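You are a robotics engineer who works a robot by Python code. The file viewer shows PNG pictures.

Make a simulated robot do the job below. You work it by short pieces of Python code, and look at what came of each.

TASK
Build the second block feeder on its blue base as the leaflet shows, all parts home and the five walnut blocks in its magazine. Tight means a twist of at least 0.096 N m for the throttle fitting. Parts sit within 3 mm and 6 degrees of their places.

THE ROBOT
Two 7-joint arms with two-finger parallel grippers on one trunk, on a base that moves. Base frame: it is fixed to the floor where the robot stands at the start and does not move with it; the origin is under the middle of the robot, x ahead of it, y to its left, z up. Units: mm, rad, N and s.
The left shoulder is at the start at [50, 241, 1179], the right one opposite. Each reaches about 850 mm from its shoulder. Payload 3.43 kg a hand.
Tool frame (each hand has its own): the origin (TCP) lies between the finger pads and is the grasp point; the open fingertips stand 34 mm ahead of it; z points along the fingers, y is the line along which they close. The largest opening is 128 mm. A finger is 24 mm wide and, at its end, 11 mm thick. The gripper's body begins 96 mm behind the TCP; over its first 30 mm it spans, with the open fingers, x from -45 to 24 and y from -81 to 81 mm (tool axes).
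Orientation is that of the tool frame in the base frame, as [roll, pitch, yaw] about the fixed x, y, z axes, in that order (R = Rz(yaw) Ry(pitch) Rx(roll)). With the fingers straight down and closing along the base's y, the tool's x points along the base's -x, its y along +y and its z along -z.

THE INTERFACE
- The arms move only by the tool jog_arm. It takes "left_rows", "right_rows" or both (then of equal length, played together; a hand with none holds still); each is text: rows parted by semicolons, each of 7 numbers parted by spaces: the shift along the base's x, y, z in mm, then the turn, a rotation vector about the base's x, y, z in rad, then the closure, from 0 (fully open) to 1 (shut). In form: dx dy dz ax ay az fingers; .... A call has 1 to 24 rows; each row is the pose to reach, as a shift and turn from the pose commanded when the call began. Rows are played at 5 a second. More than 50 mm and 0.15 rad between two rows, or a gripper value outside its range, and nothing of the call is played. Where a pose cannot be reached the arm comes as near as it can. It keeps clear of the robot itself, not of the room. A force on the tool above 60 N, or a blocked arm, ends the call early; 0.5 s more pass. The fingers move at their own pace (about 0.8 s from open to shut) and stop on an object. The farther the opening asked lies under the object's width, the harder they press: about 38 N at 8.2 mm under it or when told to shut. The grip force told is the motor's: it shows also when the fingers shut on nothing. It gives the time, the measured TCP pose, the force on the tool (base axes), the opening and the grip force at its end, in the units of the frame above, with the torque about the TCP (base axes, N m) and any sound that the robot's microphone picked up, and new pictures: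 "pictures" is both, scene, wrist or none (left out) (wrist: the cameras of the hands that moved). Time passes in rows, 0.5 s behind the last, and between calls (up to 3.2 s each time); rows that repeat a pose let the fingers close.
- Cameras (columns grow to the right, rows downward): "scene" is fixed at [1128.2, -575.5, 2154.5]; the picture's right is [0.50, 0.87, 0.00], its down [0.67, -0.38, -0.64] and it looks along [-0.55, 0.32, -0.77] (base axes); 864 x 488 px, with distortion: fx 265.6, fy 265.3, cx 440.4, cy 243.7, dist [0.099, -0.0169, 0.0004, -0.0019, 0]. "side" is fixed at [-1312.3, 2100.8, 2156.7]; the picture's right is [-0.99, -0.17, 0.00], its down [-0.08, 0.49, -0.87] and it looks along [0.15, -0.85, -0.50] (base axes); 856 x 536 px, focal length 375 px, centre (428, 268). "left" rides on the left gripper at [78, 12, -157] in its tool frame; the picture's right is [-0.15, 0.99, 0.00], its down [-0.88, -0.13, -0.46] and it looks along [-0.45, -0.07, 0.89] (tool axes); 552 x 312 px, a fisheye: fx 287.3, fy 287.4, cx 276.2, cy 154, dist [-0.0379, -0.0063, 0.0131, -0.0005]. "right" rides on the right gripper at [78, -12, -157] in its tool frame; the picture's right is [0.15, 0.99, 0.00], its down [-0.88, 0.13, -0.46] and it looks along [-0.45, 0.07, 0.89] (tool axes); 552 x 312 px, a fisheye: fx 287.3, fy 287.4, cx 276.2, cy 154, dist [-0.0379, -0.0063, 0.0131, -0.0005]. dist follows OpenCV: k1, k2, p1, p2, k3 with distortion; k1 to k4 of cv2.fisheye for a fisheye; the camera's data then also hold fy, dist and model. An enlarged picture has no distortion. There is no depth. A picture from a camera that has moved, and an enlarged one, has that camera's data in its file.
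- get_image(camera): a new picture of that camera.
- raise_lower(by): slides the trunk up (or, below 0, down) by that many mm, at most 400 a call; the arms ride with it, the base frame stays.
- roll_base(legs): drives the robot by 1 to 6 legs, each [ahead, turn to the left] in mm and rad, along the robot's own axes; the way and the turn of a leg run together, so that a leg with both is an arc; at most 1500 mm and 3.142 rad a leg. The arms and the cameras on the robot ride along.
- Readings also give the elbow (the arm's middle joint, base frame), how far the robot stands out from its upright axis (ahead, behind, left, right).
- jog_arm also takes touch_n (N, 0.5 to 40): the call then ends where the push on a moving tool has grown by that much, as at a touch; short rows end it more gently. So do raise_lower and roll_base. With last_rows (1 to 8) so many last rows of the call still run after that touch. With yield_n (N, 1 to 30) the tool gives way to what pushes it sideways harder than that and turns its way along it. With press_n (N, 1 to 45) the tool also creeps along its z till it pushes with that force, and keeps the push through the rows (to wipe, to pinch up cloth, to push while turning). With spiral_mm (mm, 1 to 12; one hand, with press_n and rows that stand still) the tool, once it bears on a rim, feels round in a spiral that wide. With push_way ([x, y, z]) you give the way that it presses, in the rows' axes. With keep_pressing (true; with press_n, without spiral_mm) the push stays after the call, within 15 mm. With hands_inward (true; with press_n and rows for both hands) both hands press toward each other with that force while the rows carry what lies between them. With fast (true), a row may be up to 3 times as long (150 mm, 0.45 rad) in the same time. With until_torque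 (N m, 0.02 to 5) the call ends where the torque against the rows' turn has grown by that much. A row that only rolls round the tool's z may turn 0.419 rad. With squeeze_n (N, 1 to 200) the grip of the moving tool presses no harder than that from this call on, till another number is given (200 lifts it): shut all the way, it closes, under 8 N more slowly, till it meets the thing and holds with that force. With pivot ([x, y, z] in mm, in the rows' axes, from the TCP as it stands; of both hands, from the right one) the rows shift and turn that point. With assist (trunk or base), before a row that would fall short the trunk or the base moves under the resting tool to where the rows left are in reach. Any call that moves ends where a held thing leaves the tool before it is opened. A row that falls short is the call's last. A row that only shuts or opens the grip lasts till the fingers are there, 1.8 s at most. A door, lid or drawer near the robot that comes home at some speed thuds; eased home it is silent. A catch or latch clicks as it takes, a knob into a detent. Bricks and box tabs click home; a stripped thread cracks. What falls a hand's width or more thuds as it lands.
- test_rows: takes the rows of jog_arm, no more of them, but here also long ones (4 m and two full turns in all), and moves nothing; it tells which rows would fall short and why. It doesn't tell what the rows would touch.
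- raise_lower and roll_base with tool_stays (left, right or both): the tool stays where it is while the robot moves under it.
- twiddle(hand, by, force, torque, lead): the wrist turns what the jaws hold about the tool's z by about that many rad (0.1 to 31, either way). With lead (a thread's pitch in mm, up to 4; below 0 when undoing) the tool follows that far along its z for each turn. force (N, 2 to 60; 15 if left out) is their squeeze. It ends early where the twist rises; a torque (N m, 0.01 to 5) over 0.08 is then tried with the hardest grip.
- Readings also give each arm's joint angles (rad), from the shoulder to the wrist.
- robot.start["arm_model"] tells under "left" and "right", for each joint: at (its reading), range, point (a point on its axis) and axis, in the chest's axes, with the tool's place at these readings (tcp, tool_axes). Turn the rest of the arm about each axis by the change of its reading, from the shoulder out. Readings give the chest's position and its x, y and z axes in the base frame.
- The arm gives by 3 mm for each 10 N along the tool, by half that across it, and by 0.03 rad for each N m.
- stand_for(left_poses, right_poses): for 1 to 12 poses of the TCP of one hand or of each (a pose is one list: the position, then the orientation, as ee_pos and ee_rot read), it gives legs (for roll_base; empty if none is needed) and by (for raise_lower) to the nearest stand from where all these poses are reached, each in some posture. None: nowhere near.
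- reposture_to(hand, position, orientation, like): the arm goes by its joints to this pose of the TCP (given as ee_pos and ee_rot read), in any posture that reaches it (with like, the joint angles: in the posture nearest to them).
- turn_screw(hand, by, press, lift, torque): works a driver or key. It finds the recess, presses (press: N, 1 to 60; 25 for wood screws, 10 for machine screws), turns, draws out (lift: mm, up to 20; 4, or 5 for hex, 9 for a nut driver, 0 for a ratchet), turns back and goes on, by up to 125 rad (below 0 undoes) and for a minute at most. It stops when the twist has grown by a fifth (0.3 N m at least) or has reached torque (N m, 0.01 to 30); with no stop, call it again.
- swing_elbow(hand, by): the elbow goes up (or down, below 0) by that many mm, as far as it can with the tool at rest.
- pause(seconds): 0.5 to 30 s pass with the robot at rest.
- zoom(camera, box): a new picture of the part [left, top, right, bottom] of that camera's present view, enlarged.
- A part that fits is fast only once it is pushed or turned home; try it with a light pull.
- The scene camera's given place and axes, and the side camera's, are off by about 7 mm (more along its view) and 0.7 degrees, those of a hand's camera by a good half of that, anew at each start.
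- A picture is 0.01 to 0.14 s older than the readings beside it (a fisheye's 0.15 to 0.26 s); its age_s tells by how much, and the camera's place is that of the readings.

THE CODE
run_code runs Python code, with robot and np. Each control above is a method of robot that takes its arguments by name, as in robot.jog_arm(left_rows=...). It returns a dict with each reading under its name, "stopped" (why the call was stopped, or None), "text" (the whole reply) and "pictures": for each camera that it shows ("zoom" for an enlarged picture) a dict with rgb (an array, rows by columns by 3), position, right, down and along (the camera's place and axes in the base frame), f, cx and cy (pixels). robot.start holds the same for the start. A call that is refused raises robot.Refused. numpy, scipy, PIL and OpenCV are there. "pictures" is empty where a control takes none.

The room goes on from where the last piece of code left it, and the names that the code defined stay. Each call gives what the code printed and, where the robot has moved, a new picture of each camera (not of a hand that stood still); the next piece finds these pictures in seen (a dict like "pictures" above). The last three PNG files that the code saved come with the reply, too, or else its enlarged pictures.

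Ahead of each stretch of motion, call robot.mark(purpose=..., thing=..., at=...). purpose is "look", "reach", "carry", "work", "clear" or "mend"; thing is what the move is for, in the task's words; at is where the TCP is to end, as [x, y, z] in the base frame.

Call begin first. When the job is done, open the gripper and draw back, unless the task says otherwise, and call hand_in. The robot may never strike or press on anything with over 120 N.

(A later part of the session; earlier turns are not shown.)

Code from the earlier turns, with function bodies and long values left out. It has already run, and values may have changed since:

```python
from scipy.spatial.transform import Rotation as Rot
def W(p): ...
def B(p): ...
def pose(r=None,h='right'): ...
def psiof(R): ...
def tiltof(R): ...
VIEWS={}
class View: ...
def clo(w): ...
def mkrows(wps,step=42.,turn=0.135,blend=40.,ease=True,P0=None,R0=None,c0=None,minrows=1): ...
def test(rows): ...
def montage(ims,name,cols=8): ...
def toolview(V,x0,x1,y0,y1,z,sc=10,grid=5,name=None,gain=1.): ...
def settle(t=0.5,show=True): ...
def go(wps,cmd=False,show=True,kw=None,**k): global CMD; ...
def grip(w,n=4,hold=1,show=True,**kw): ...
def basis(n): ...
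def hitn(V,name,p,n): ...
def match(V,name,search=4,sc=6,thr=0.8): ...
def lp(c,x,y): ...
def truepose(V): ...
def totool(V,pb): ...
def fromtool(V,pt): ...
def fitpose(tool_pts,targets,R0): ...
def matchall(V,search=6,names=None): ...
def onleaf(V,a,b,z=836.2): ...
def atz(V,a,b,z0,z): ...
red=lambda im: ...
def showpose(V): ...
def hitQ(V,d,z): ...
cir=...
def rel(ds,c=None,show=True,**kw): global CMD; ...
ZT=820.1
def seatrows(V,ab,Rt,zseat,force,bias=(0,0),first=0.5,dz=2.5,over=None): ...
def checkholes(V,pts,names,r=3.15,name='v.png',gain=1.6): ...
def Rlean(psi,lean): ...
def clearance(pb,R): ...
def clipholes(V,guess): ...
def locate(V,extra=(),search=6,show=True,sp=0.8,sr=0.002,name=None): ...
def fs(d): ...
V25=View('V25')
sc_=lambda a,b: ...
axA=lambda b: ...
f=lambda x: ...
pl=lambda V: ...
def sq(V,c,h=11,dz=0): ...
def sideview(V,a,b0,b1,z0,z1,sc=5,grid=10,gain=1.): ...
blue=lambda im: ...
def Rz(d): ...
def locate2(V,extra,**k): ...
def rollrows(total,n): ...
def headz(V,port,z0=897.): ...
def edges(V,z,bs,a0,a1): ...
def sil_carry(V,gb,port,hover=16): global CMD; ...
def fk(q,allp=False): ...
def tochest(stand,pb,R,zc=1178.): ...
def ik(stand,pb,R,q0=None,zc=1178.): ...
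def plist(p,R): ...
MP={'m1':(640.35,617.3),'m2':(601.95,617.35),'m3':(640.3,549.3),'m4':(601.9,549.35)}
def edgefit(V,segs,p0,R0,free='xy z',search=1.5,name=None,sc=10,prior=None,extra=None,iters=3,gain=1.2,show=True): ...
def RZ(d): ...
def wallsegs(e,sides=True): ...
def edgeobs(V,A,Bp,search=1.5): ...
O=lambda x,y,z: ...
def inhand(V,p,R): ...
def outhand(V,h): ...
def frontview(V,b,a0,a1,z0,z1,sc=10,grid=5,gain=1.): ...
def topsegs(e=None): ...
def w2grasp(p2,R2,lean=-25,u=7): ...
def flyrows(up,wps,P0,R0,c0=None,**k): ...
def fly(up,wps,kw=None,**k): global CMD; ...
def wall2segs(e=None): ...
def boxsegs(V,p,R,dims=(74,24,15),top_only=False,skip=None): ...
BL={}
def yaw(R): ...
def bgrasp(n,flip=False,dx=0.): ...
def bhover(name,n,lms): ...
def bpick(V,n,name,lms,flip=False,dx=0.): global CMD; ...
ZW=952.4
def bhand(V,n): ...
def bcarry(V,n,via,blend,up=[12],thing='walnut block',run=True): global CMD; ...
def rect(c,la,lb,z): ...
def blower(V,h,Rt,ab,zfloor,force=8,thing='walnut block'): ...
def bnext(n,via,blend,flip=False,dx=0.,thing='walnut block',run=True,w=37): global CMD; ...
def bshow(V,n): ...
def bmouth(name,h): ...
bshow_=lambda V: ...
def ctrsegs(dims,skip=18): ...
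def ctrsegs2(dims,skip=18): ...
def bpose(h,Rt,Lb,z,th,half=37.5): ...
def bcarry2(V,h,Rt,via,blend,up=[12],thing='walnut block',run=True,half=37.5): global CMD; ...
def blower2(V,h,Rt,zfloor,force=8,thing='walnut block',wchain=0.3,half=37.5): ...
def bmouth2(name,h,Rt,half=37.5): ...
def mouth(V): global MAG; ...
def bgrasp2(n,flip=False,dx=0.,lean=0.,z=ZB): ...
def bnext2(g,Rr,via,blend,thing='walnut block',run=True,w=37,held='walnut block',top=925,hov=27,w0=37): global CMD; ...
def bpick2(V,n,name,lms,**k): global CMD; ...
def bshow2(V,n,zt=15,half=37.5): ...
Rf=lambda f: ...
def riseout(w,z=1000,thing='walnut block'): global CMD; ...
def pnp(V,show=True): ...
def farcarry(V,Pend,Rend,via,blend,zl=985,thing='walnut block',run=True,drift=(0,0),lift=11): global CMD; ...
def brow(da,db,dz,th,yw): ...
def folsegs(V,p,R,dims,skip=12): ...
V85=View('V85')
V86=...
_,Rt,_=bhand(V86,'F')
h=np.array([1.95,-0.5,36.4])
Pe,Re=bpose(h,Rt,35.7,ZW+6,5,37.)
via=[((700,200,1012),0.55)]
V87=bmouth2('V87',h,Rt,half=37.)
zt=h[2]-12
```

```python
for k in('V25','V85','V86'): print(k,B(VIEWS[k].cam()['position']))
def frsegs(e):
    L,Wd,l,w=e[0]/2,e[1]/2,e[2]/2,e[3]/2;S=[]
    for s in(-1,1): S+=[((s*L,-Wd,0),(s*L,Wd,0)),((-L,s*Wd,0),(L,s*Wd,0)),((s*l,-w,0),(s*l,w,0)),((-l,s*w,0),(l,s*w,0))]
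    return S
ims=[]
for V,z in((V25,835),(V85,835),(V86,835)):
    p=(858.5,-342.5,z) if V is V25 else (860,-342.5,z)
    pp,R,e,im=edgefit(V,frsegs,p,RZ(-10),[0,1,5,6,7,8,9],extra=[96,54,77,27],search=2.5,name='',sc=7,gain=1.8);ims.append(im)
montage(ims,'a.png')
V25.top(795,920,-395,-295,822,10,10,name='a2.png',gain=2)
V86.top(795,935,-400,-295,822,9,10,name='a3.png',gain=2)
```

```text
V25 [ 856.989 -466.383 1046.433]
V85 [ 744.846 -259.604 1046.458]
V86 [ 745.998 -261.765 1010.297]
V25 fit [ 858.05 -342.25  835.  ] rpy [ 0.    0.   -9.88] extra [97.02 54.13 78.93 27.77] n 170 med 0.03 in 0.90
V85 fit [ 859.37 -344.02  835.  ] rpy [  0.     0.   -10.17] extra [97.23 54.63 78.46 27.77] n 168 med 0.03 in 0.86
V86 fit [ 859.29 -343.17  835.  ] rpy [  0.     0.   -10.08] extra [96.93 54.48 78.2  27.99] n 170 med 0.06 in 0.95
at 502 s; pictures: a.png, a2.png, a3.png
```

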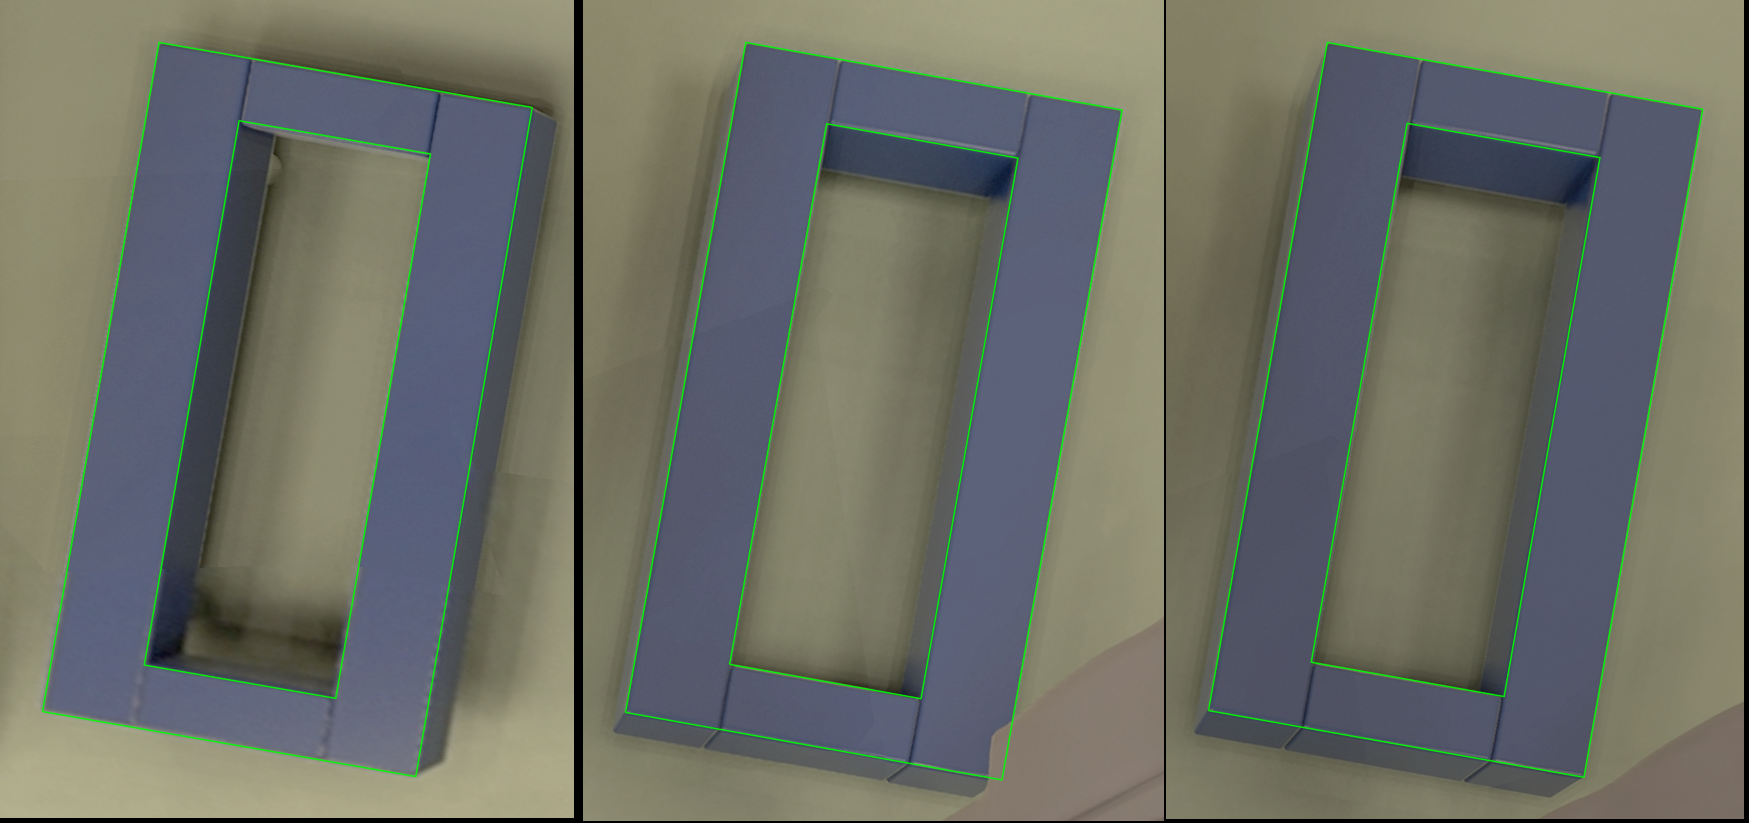

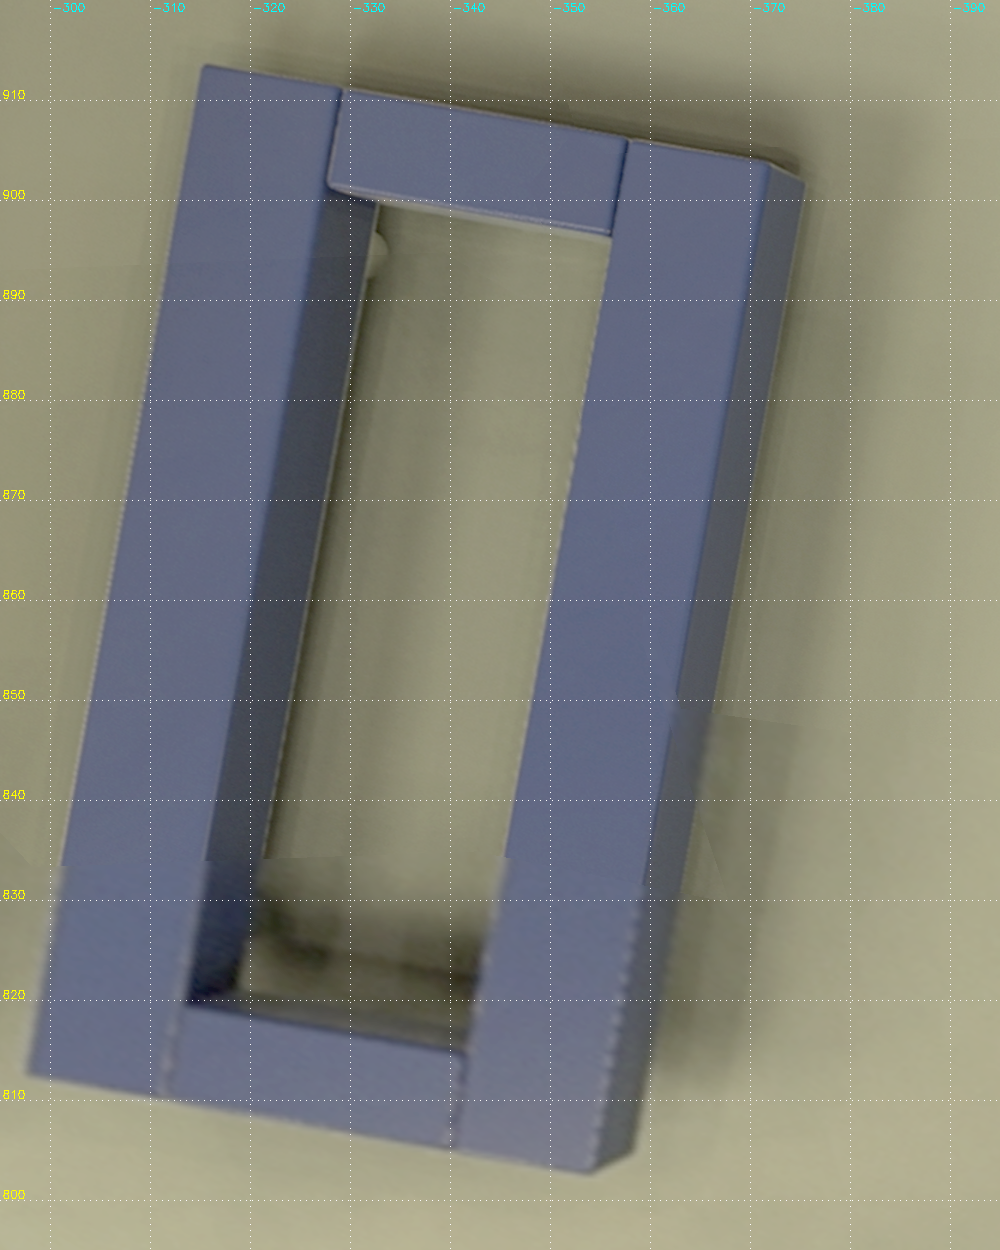

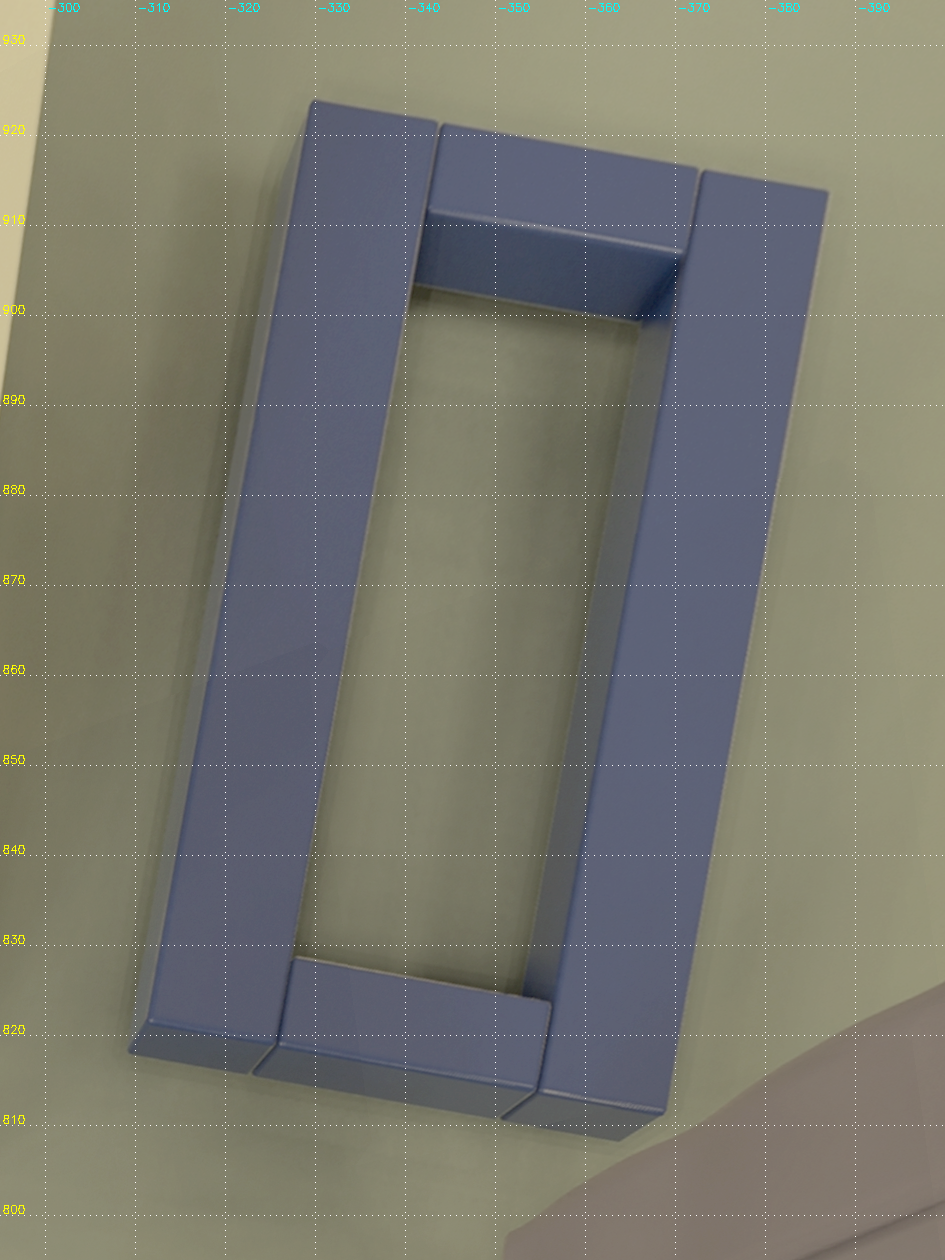

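```python
def handpts(w):
    P=[]
    for s in(-1,1):
        for z in np.arange(-96,34.1,4):
            t=12 if z>-10 else (17 if z>-84 else 24)
            P+=[[x,s*(w/2+y),z] for x in(-12,-6,0,6,12) for y in(0,t)]
    P+=[[x,y,z] for x in np.linspace(-45,24,8) for y in np.linspace(-81,81,25) for z in(-96,-126,-170)]+[[x,y,z] for x in(55,80,110) for y in(-40,15) for z in(-140,-200)]
    return np.array(P,float)
def clear2(pb,R,w,extra=None):
    g=handpts(w) if extra is None else extra;q=B(W(pb)+g@R.T)
    d=(807+0.577*(q[:,2]-824)-q[:,0])*0.866;dn=np.maximum(np.maximum(d,-d-6),0);db=np.maximum(-284.2-q[:,1],0)
    return round(float(np.hypot(dn,db).min()),1)
FR=(np.array([858.6,-343.2,837.]),RZ(-10.05))
def frgrasp(p,R,lean=-22,off=1.5):
    Rr=Rlean(yaw(R),lean);zc=B(Rr[:,2]);l=np.radians(abs(lean))
    z=ZT+3.2+12*np.sin(l)+34*np.cos(l);t=(z-(p[2]-4))/np.cos(l)
    g=np.array([p[0],p[1],z])+(0.5+off)*B(Rr[:,1]);g[:2]-=t*zc[:2];return g,Rr
g,Rr=frgrasp(*FR);hv=g-42*B(Rr[:,2])+6*B(Rr[:,1]);print(g,hv,[clear2(g-k*B(Rr[:,2]),Rr,65) for k in(0,10,20,30,40)],clear2(hv,Rr,65))
CMD=pose();p=B(CMD[0]);P1=CMD[0]+[0,0,1003-p[2]]
rv=Rot.from_matrix(Rr@CMD[1].T).as_rotvec();Rf=lambda f:Rot.from_rotvec(rv*f).as_matrix()@CMD[1]
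wps=[((700,200,1003),Rf(.4),50),((745,-250,998),Rf(.9),65),((797,hv[1],975),Rr,65),(hv,Rr,65)]
rows=mkrows(wps,P0=P1,R0=CMD[1],c0=clo(36),blend=[170,45,30],step=49.3);print(len(rows))
for x in rows: Rq=Rot.from_rotvec(x[3:6]).as_matrix()@CMD[1];print(np.round(B(x[:3]+P1)),round(psiof(Rq)),clear2(B(x[:3]+P1),Rq,128*(1-x[6])))
t=np.r_[rows[1:],rows[-1:]+[*W(g-hv),0,0,0,0]];t[:,2]+=1003-p[2];test(t)
```

```text
[ 847.78  -343.314  859.32 ] [ 831.241 -346.476  898.261] [6.9, 7.0, 8.1, 9.5, 11.9] 17.9
23
[ 626.  557. 1003.] 87 203.1
[ 636.  510. 1003.] 82 193.2
[ 646.  464. 1003.] 78 183.6
[ 655.  417. 1003.] 73 174.1
[ 665.  371. 1003.] 68 164.9
[ 674.  324. 1003.] 63 156.2
[ 683.  278. 1003.] 58 148.3
[ 691.  231. 1003.] 54 141.3
[ 698.  184. 1002.] 49 135.1
[ 705.  137. 1002.] 44 129.9
[ 710.   90. 1002.] 39 125.4
[ 716.   43. 1001.] 33 121.9
[ 720.   -5. 1001.] 28 119.1
[ 725.  -52. 1000.] 23 116.6
[ 730.  -99. 1000.] 18 114.5
[ 735. -146.  999.] 12 112.5
[ 739. -193.  999.] 7 110.9
[ 747. -240.  997.] 2 106.1
[ 763. -284.  990.] -3 85.3
[ 785. -325.  980.] -8 58.8
[ 809. -346.  948.] -10 31.0
[ 824. -346.  915.] -10 19.7
[ 831. -346.  898.] -10 17.9
23 every row is in reach
at 502 s; pictures: scene, side
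```

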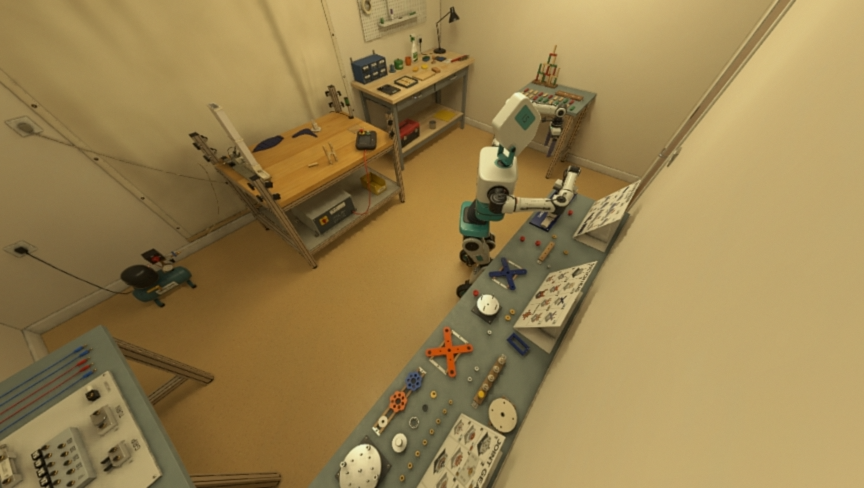

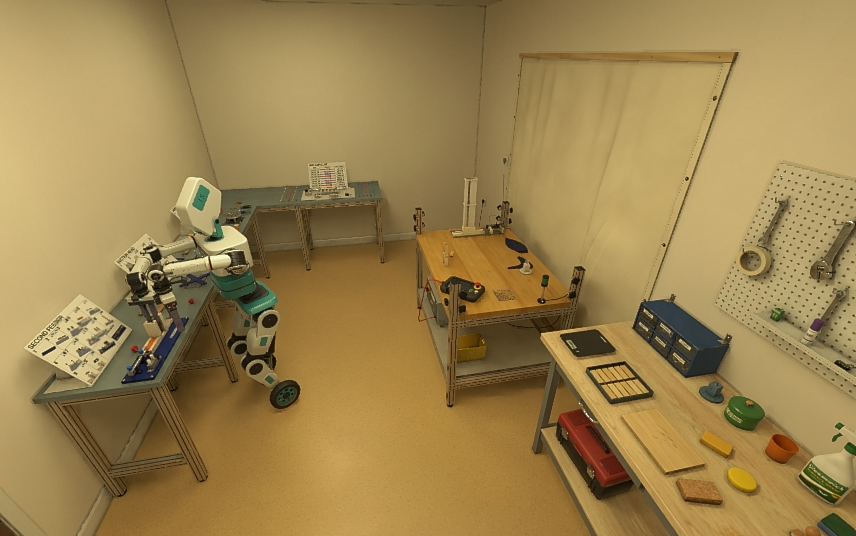

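```python
r=riseout(36,z=1003,thing='follower')
V88=View('V88');locate(V88,['cup3'],name=None);showpose(V88)
V88.top(585,660,520,645,ZW,8,10,name='a.png',gain=1.2,lines=[cir(MP[k],3.65,ZW) for k in MP])
robot.mark(purpose='reach',thing='blue frame',at=list(map(float,W(g))))
r=go(wps,cmd=True,blend=[170,45,30],step=49.3)
settle()
V89=View('V89');locate(V89,[],name=None);showpose(V89)
pp,R,e=edgefit(V89,frsegs,FR[0],FR[1],[0,1,5,6,7,8,9],extra=[96,54,78,27.7],search=3,name='a2.png',sc=7,gain=1.8)
V89.top(770,930,-420,-250,837,5,10,name='a3.png',gain=1.3)
```

```text
t=503.2 stop=None TCP(b)=[ 621.07  580.24 1000.4 ] psi=89.77 tilt=[-0.32  0.35] F(b)=[ 0.3 -0.3 -0.4] T(b)=[-0.02  0.04  0.  ] w=36.5 g=0.1
   q [ 1.64 -0.01 -1.46  1.22 -1.54  1.69  0.23] elbow [ 670.  285. 1200.] chest [ 248.2  279.8 1177.1]
   > right joints allow a turn about the tool's z of: [2.793, -3.142]
  res {'tF': 0.06, 'tE': 0.04, 'tD': 0.03, 'tR': 0.05, 't2': 0.06, 'fa': 0.09, 'fb': 0.04, 'fc': 0.02, 'fd': 0.03, 'fe': 0.05, 'tFb': 0.05, 'fg': 0.04, 'fi': 0.01, 'cup3': 0.09}
V88 true [621.058 580.777 999.249] psi 89.72 tilt [-0.269  0.349] read [ 621.071  580.244 1000.4  ]
V88 true [621.058 580.777 999.249] psi 89.72 tilt [-0.269  0.349] read [ 621.071  580.244 1000.4  ]
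t=508.2 stop=None TCP(b)=[ 830.67 -348.32  897.1 ] psi=-9.70 tilt=[20.97 -4.08] F(b)=[0.2 0.5 0.1] T(b)=[-0.01 -0.01  0.  ] w=64.5 g=0.1
   q [ 1.84  2.03 -1.83  1.06 -1.59  1.13 -0.23] elbow [ 475. -202. 1141.] chest [ 248.1  279.7 1177.4]
   > right joints allow a turn about the tool's z of: [3.142, -2.618]
t=508.7 stop=None TCP(b)=[ 830.7  -348.23  897.3 ] psi=-9.70 tilt=[20.97 -4.08] F(b)=[0.2 0.7 0.2] T(b)=[-0.02  0.03 -0.02] w=64.5 g=0.1
   q [ 1.84  2.03 -1.83  1.07 -1.59  1.13 -0.23] elbow [ 474. -200. 1140.] chest [ 248.1  279.6 1177.4]
  res {'sf': 0.02}
V89 true [ 830.412 -348.114  897.489] psi -9.68 tilt [20.965 -4.053] read [ 830.705 -348.229  897.3  ]
V89 true [ 830.412 -348.114  897.489] psi -9.68 tilt [20.965 -4.053] read [ 830.705 -348.229  897.3  ]
V89 fit [ 857.53 -342.84  837.  ] rpy [  0.     0.   -10.11] extra [95.69 53.62 76.7  26.95] n 162 med 0.04 in 0.73
at 509 s; pictures: scene, right, side, a.png, a2.png, a3.png
```

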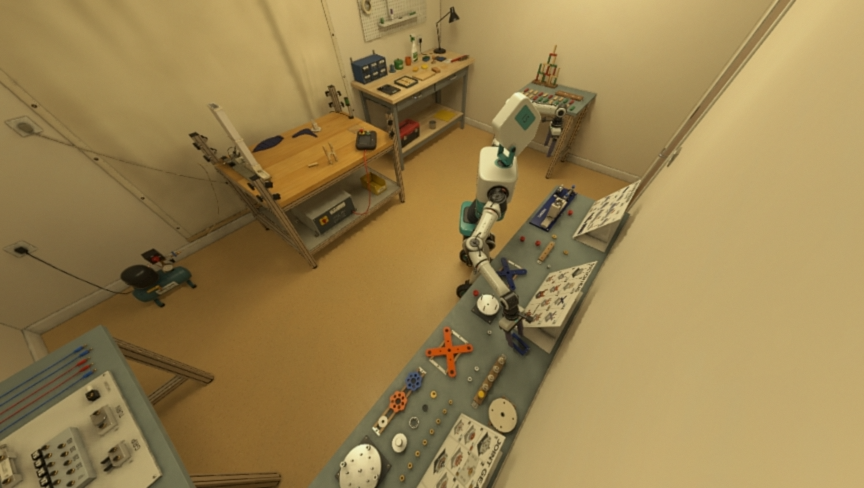

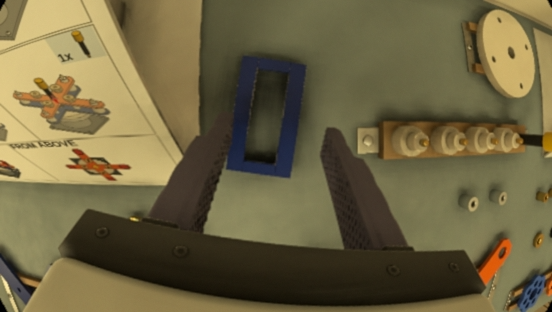

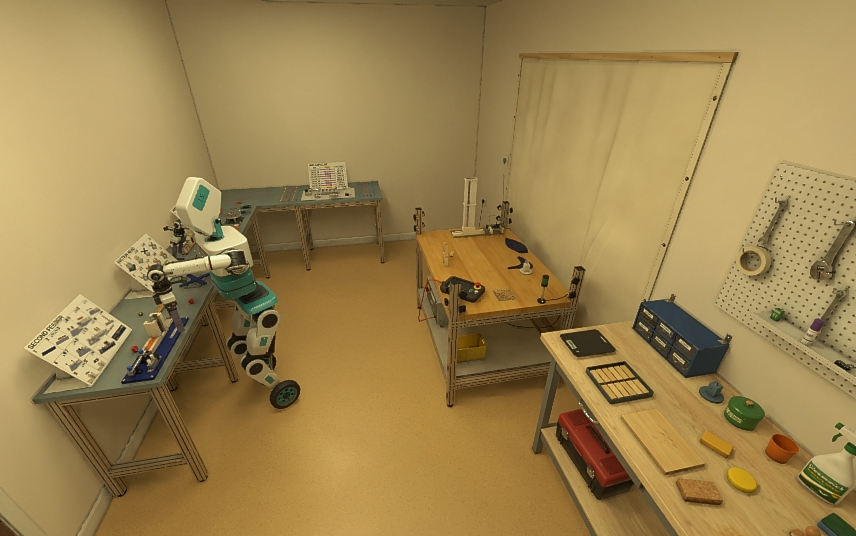

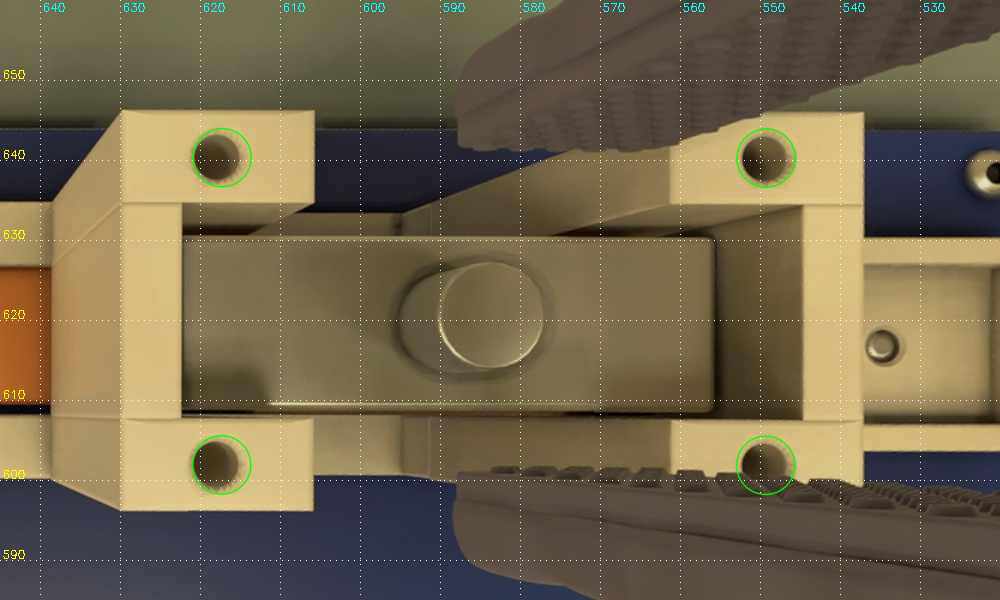

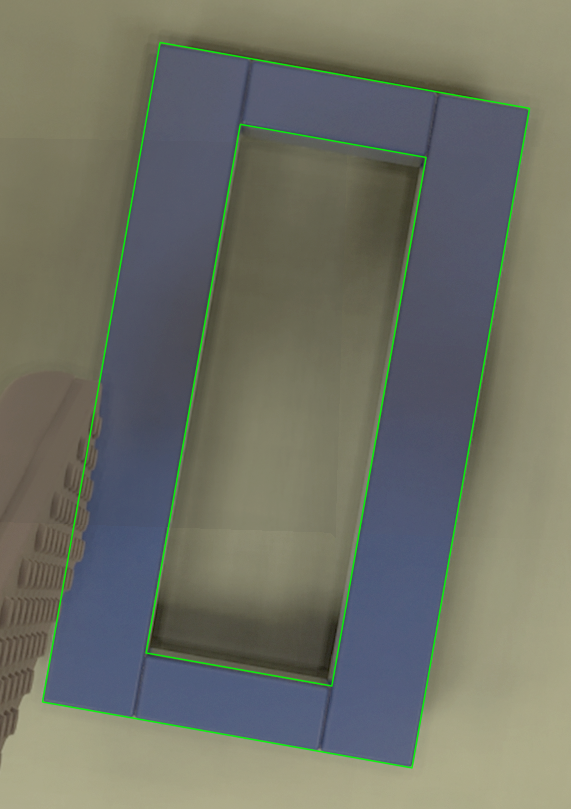

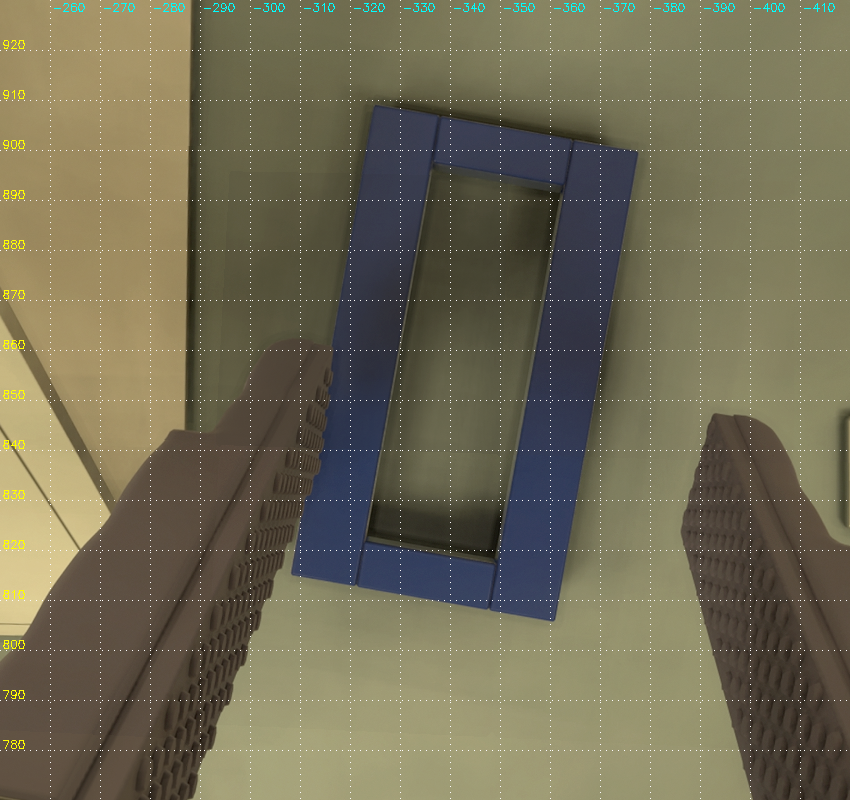

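```python
C=B(V89.cam()['position']);print(C)
for pt in[(828,-272.6),(870,-250.2)]:
    d=np.array([*pt,837])-C;t=(807+0.577*(C[2]-824)+4-C[0])/(d[0]-0.577*d[2]);print('edge',C+t*d)
print('base plate edge',C+(np.array([880,-287.8,837])-C)*(C[2]-823)/(C[2]-837))
pp,R,e=edgefit(V89,frsegs,(pp[0],pp[1],836.1),R,[0,1,5,6,7,8,9],extra=[96,54,77,27],search=1)
FR=(pp,R);g,Rr=frgrasp(*FR,off=1.0);zc=B(Rr[:,2]);print(g,clear2(g,Rr,65))
CMD=truepose(V89)
if clear2(g,Rr,65)>5:
    r=go([(g-22*zc,Rr,65),(g,Rr,65)],cmd=True,step=10,blend=4,kw=dict(touch_n=4))
    if not r['stopped']:
        grip(42,n=2,hold=2)
        V90=View('V90');locate(V90,[],name=None);showpose(V90)
        V90.top(790,920,-400,-270,836.1,7,10,name='a3.png',gain=1.5)
```

```text
[ 848.764 -336.608 1070.044]
edge [ 829.735 -277.947  856.469]
edge [ 862.976 -278.78   914.08 ]
base plate edge [ 881.876 -284.868  823.   ]
V89 fit [ 857.54 -342.86  836.1 ] rpy [  0.     0.   -10.11] extra [96.05 53.83 77.19 27.06] n 166 med 0.04 in 0.79
[ 846.447 -342.405  859.32 ] 6.2
t=510.9 stop=None TCP(b)=[ 847.62 -340.84  858.1 ] psi=-9.87 tilt=[21.31 -3.67] F(b)=[ 0.5 -0.6  0.4] T(b)=[-0.01  0.    0.  ] w=64.5 g=0.1
   q [ 1.91  1.97 -2.03  0.99 -1.51  1.   -0.24] elbow [ 493. -198. 1135.] chest [ 248.2  279.7 1177.4]
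   > right joints allow a turn about the tool's z of: [3.142, -2.618]
t=512.0 stop=None TCP(b)=[ 846.49 -342.13  859.4 ] psi=-9.87 tilt=[21.22 -3.54] F(b)=[ 0.4 -0.4  2.3] T(b)=[ 0.07  0.03 -0.02] w=52.7 g=37.9
   q [ 1.91  1.97 -2.02  0.99 -1.51  1.01 -0.25] elbow [ 493. -198. 1135.] chest [ 248.   279.8 1177.4]
   > right joints allow a turn about the tool's z of: [3.142, -2.618]
V90 true [ 846.492 -342.128  859.4  ] psi -9.87 tilt [21.225 -3.543] read [ 846.492 -342.128  859.4  ]
at 512 s; pictures: scene, right, side, a3.png
```

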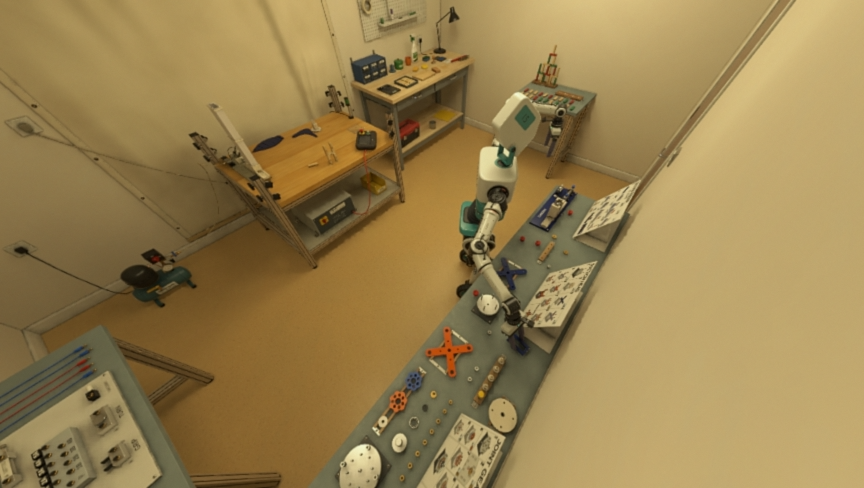

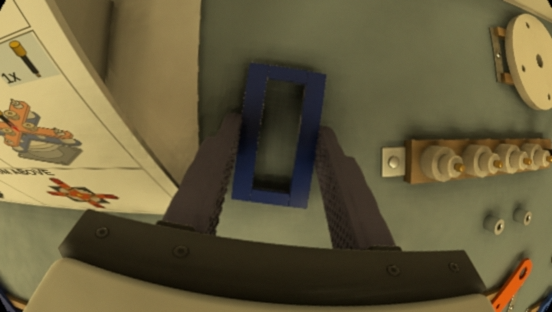

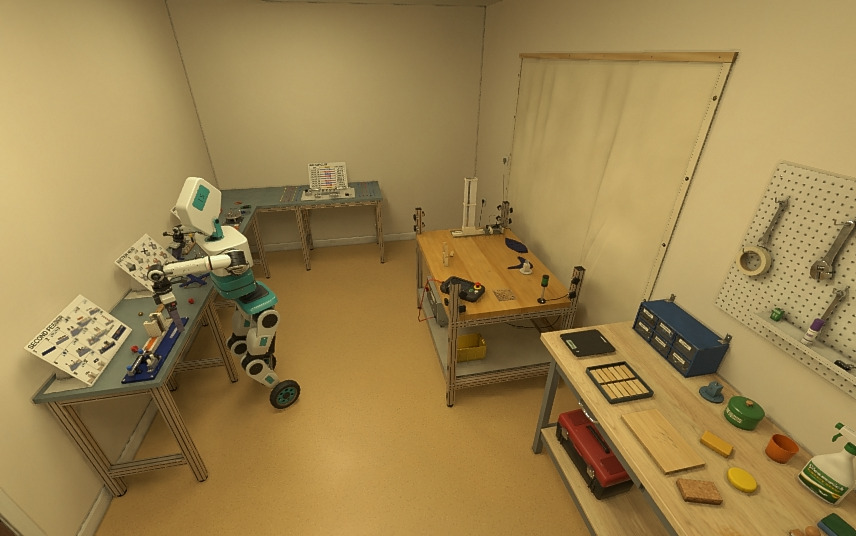

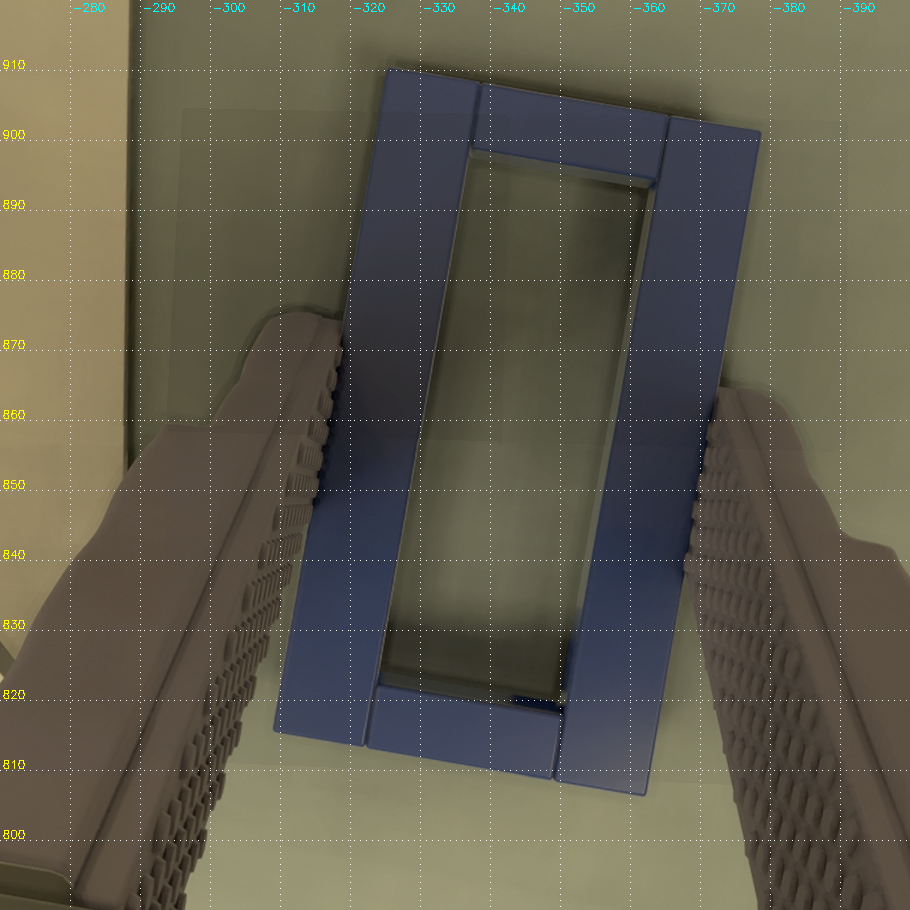

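```python
def frsegs2(e):
    L,Wd=(e[0]/2,e[1]/2) if len(e) else (48.02,26.95);S=[]
    for s in(-1,1): S+=[((s*L,-Wd,0),(s*L,Wd,0)),((22,s*Wd,0),(L,s*Wd,0)),((-L,s*Wd,0),(-25,s*Wd,0))]
    return S
pp,R,e=edgefit(V90,frsegs2,(858.3,-343.8,836.1),RZ(-9.9),[0,1,5,6,7],extra=[96,54],search=1.5,name='a.png',sc=7,gain=1.8)
Pg,Rg=truepose(V90);HF=inhand(V90,pp,R)
h=totool(V90,pp-[0,0,8]);print(h,totool(V90,pp))
Rt=Rot.from_euler('z',90-yaw(R),degrees=True).as_matrix()@Rg;FC=np.array([621.1,583.45])
Pseat=W([*FC,ZW])-Rt@h;Pe=Pseat+[0,0,14];print(B(Pseat),psiof(Rt),tiltof(Rt))
fpts=np.array([HF[0]+HF[1]@[x,y,z] for x in np.linspace(-48,48,25) for y in(-27,27) for z in(0,-8,-16)])
for f in(0,.1,.25,.4,.6,.75,1):
    q=B(Pg)+np.array([-62,0,985-859.4])*f;print(np.round(q),clear2(q,Rg,52.7),clear2(q,Rg,0,fpts))
via=[((755,-230,1000),0.1),((700,200,1014),0.58)]
P1=Pg+W([-62,0,985-859.4]);rv=Rot.from_matrix(Rt@Rg.T).as_rotvec();pe=B(Pe)
wp=[(q,Rot.from_rotvec(rv*f).as_matrix()@Rg,None) for q,f in via]+[((pe[0]+.6,pe[1]-3,pe[2]+14),Rt,None),(pe,Rt,None)]
rows=mkrows(wp,P0=P1,R0=Rg,blend=[50,170,9],step=49.3);t=rows.copy();t[:,:3]+=P1-Pg;test(t)
for x in rows:
    Rq=Rot.from_rotvec(x[3:6]).as_matrix()@Rg;q=B(x[:3]+P1);fq=B(W(q)+fpts@Rq.T);print(np.round(q),round(psiof(Rq)),clear2(q,Rq,52.7),clear2(q,Rq,0,fpts),'lowest %.0f'%fq[:,2].min())
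```

```text
V90 fit [ 858.45 -343.77  836.1 ] rpy [ 0.    0.   -9.86] extra [96.55 54.24] n 66 med 0.02 in 0.98
[-0.573 -0.342 33.541] [ 2.431 -0.362 26.126]
[621.527 571.385 983.7  ] 89.98821561491253 [-0.144 21.518]
[ 846. -342.  859.] 12.1 24.8
[ 840. -342.  872.] 13.6 24.8
[ 831. -342.  891.] 18.4 28.1
[ 822. -342.  910.] 21.3 31.6
[ 809. -342.  935.] 28.5 36.2
[ 800. -342.  954.] 40.7 39.6
[ 784. -342.  985.] 66.5 48.2
21 every row is in reach
[ 778. -319.  988.] -8 69.8 36.0 lowest 949
[ 766. -273.  994.] -4 85.5 47.1 lowest 955
[ 756. -227.  999.] 1 98.5 59.6 lowest 960
[ 749. -180. 1002.] 6 103.5 65.7 lowest 962
[ 743. -133. 1003.] 11 106.7 70.3 lowest 964
[ 736.  -85. 1005.] 16 110.2 75.3 lowest 965
[ 730.  -38. 1006.] 22 113.9 80.9 lowest 967
[ 724.    9. 1008.] 27 117.9 87.0 lowest 968
[ 718.   57. 1009.] 32 122.2 93.5 lowest 970
[ 712.  104. 1011.] 37 127.2 100.9 lowest 971
[ 704.  151. 1012.] 43 132.7 109.1 lowest 972
[ 697.  198. 1012.] 48 138.9 118.0 lowest 973
[ 689.  246. 1013.] 53 145.8 127.8 lowest 974
[ 680.  292. 1013.] 59 153.3 138.3 lowest 974
[ 670.  339. 1013.] 64 161.5 149.6 lowest 974
[ 661.  386. 1013.] 69 170.4 161.5 lowest 974
[ 651.  433. 1013.] 75 179.6 173.8 lowest 973
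[ 641.  480. 1012.] 80 188.0 186.5 lowest 973
[ 631.  526. 1012.] 85 196.1 199.4 lowest 973
[ 623.  562. 1012.] 89 202.4 209.4 lowest 972
[622. 571. 998.] 90 197.2 204.8 lowest 958
at 512 s; pictures: scene, side, a.png
```

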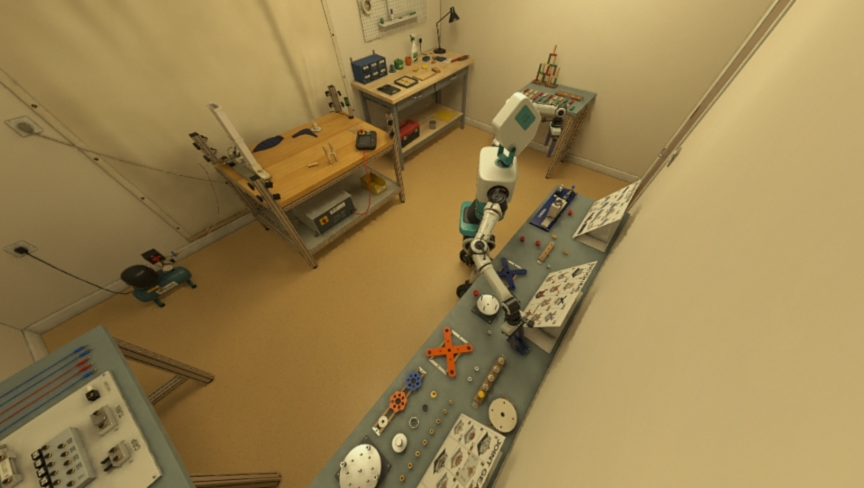

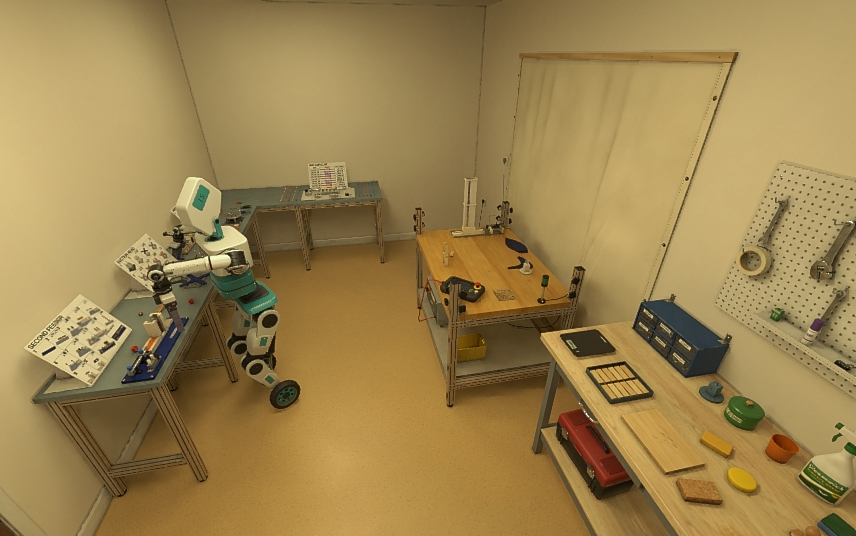

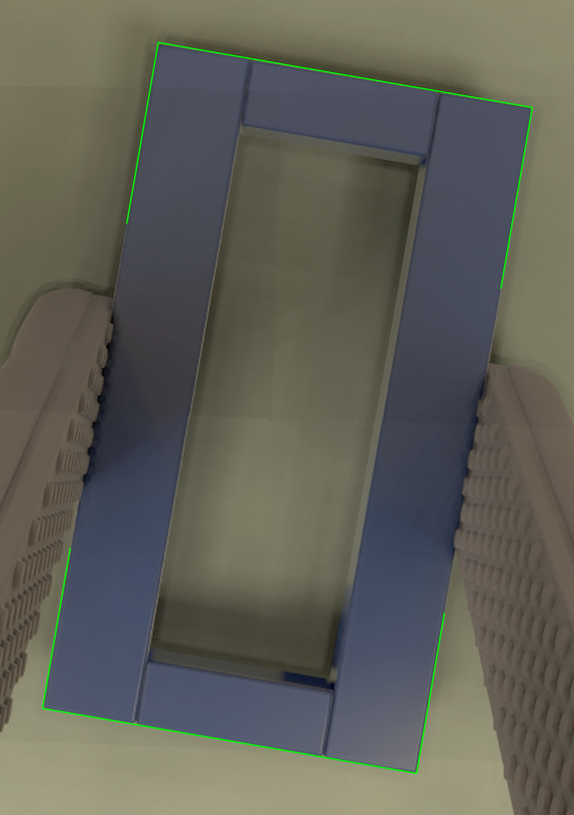

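```python
pp,R,_=edgefit(V90,frsegs2,pp,R,[0,1,2,5],search=1.0)
HF=inhand(V90,pp,R);h=totool(V90,pp-[0,0,8]);Pseat=W([*FC,ZW])-Rt@h;Pe=Pseat+[0,0,15];print(B(Pseat))
r=farcarry(V90,Pe,Rt,via,[50,170,9],zl=985,thing='blue frame',drift=(-62,0),lift=14)
V91=View('V91');locate(V91,['cup3'],name=None);showpose(V91)
p,R=outhand(V91,HF)
p,R,_=edgefit(V91,frsegs2,p,R,[0,1,2,5],search=1.0,name='a2.png',sc=7,gain=1.5)
pins=[p+R@[x,y,-16] for x in(34,-34) for y in(19.2,-19.2)];print(np.round(pins,2))
V91.top(580,665,520,645,ZW,8,10,name='a.png',gain=1.3,lines=[cir(MP[k],3.65,ZW) for k in MP]+[cir(q,2.5,q[2]) for q in pins])
```

```text
V90 fit [ 858.48 -343.72  837.18] rpy [ 0.    0.   -9.86] extra [] n 64 med 0.03 in 0.98
[621.588 571.364 982.622]
t=513.3 stop=None TCP(b)=[ 786.45 -341.4   982.6 ] psi=-10.04 tilt=[21.17 -3.54] F(b)=[-0.9  0.1 -0.7] T(b)=[-0.    0.04  0.  ] w=52.7 g=38.1
   q [ 1.7   2.17 -1.49  1.28 -1.62  1.35 -0.17] elbow [ 427. -210. 1157.] chest [ 248.5  278.5 1177.8]
   > right joints allow a turn about the tool's z of: [3.142, -2.793]
t=518.0 stop=None TCP(b)=[621.17 574.   996.4 ] psi=89.82 tilt=[-0.08 21.52] F(b)=[-0.1 -0.2  0.7] T(b)=[-0.01  0.01  0.01] w=52.7 g=38.3
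   q [ 1.6   0.3  -1.49  1.69 -1.68  1.3   0.39] elbow [ 714.  202. 1187.] chest [ 247.9  278.1 1178.2]
   > right joints allow a turn about the tool's z of: [2.618, -3.316]
t=518.5 stop=None TCP(b)=[621.21 572.71 995.2 ] psi=89.82 tilt=[-0.2  21.52] F(b)=[ 0.3 -0.1 -0.5] T(b)=[-0.01 -0.04 -0.05] w=52.7 g=38.1
   q [ 1.6   0.3  -1.49  1.69 -1.68  1.3   0.39] elbow [ 713.  199. 1185.] chest [ 248.   278.2 1178.2]
  res {'tF': 0.06, 'tE': 0.08, 'fa': 0.03, 'fb': 0.02, 'fc': 0.03, 'fd': 0.01, 'fe': 0.02, 'tFb': 0.1, 'fg': 0.02, 'fh': 0.02, 'fi': 0.01, 'cup3': 0.0}
V91 true [621.156 573.154 995.949] psi 89.70 tilt [-0.131 21.561] read [621.208 572.706 995.2  ]
V91 true [621.156 573.154 995.949] psi 89.70 tilt [-0.131 21.561] read [621.208 572.706 995.2  ]
V91 fit [620.76 585.24 973.49] rpy [ 0.09 -0.05 89.71] extra [] n 64 med 0.02 in 0.91
[[601.71 619.35 957.54]
 [640.11 619.16 957.48]
 [601.37 551.35 957.49]
 [639.77 551.16 957.43]]
at 518 s; pictures: scene, right, side, a2.png, a.png
```

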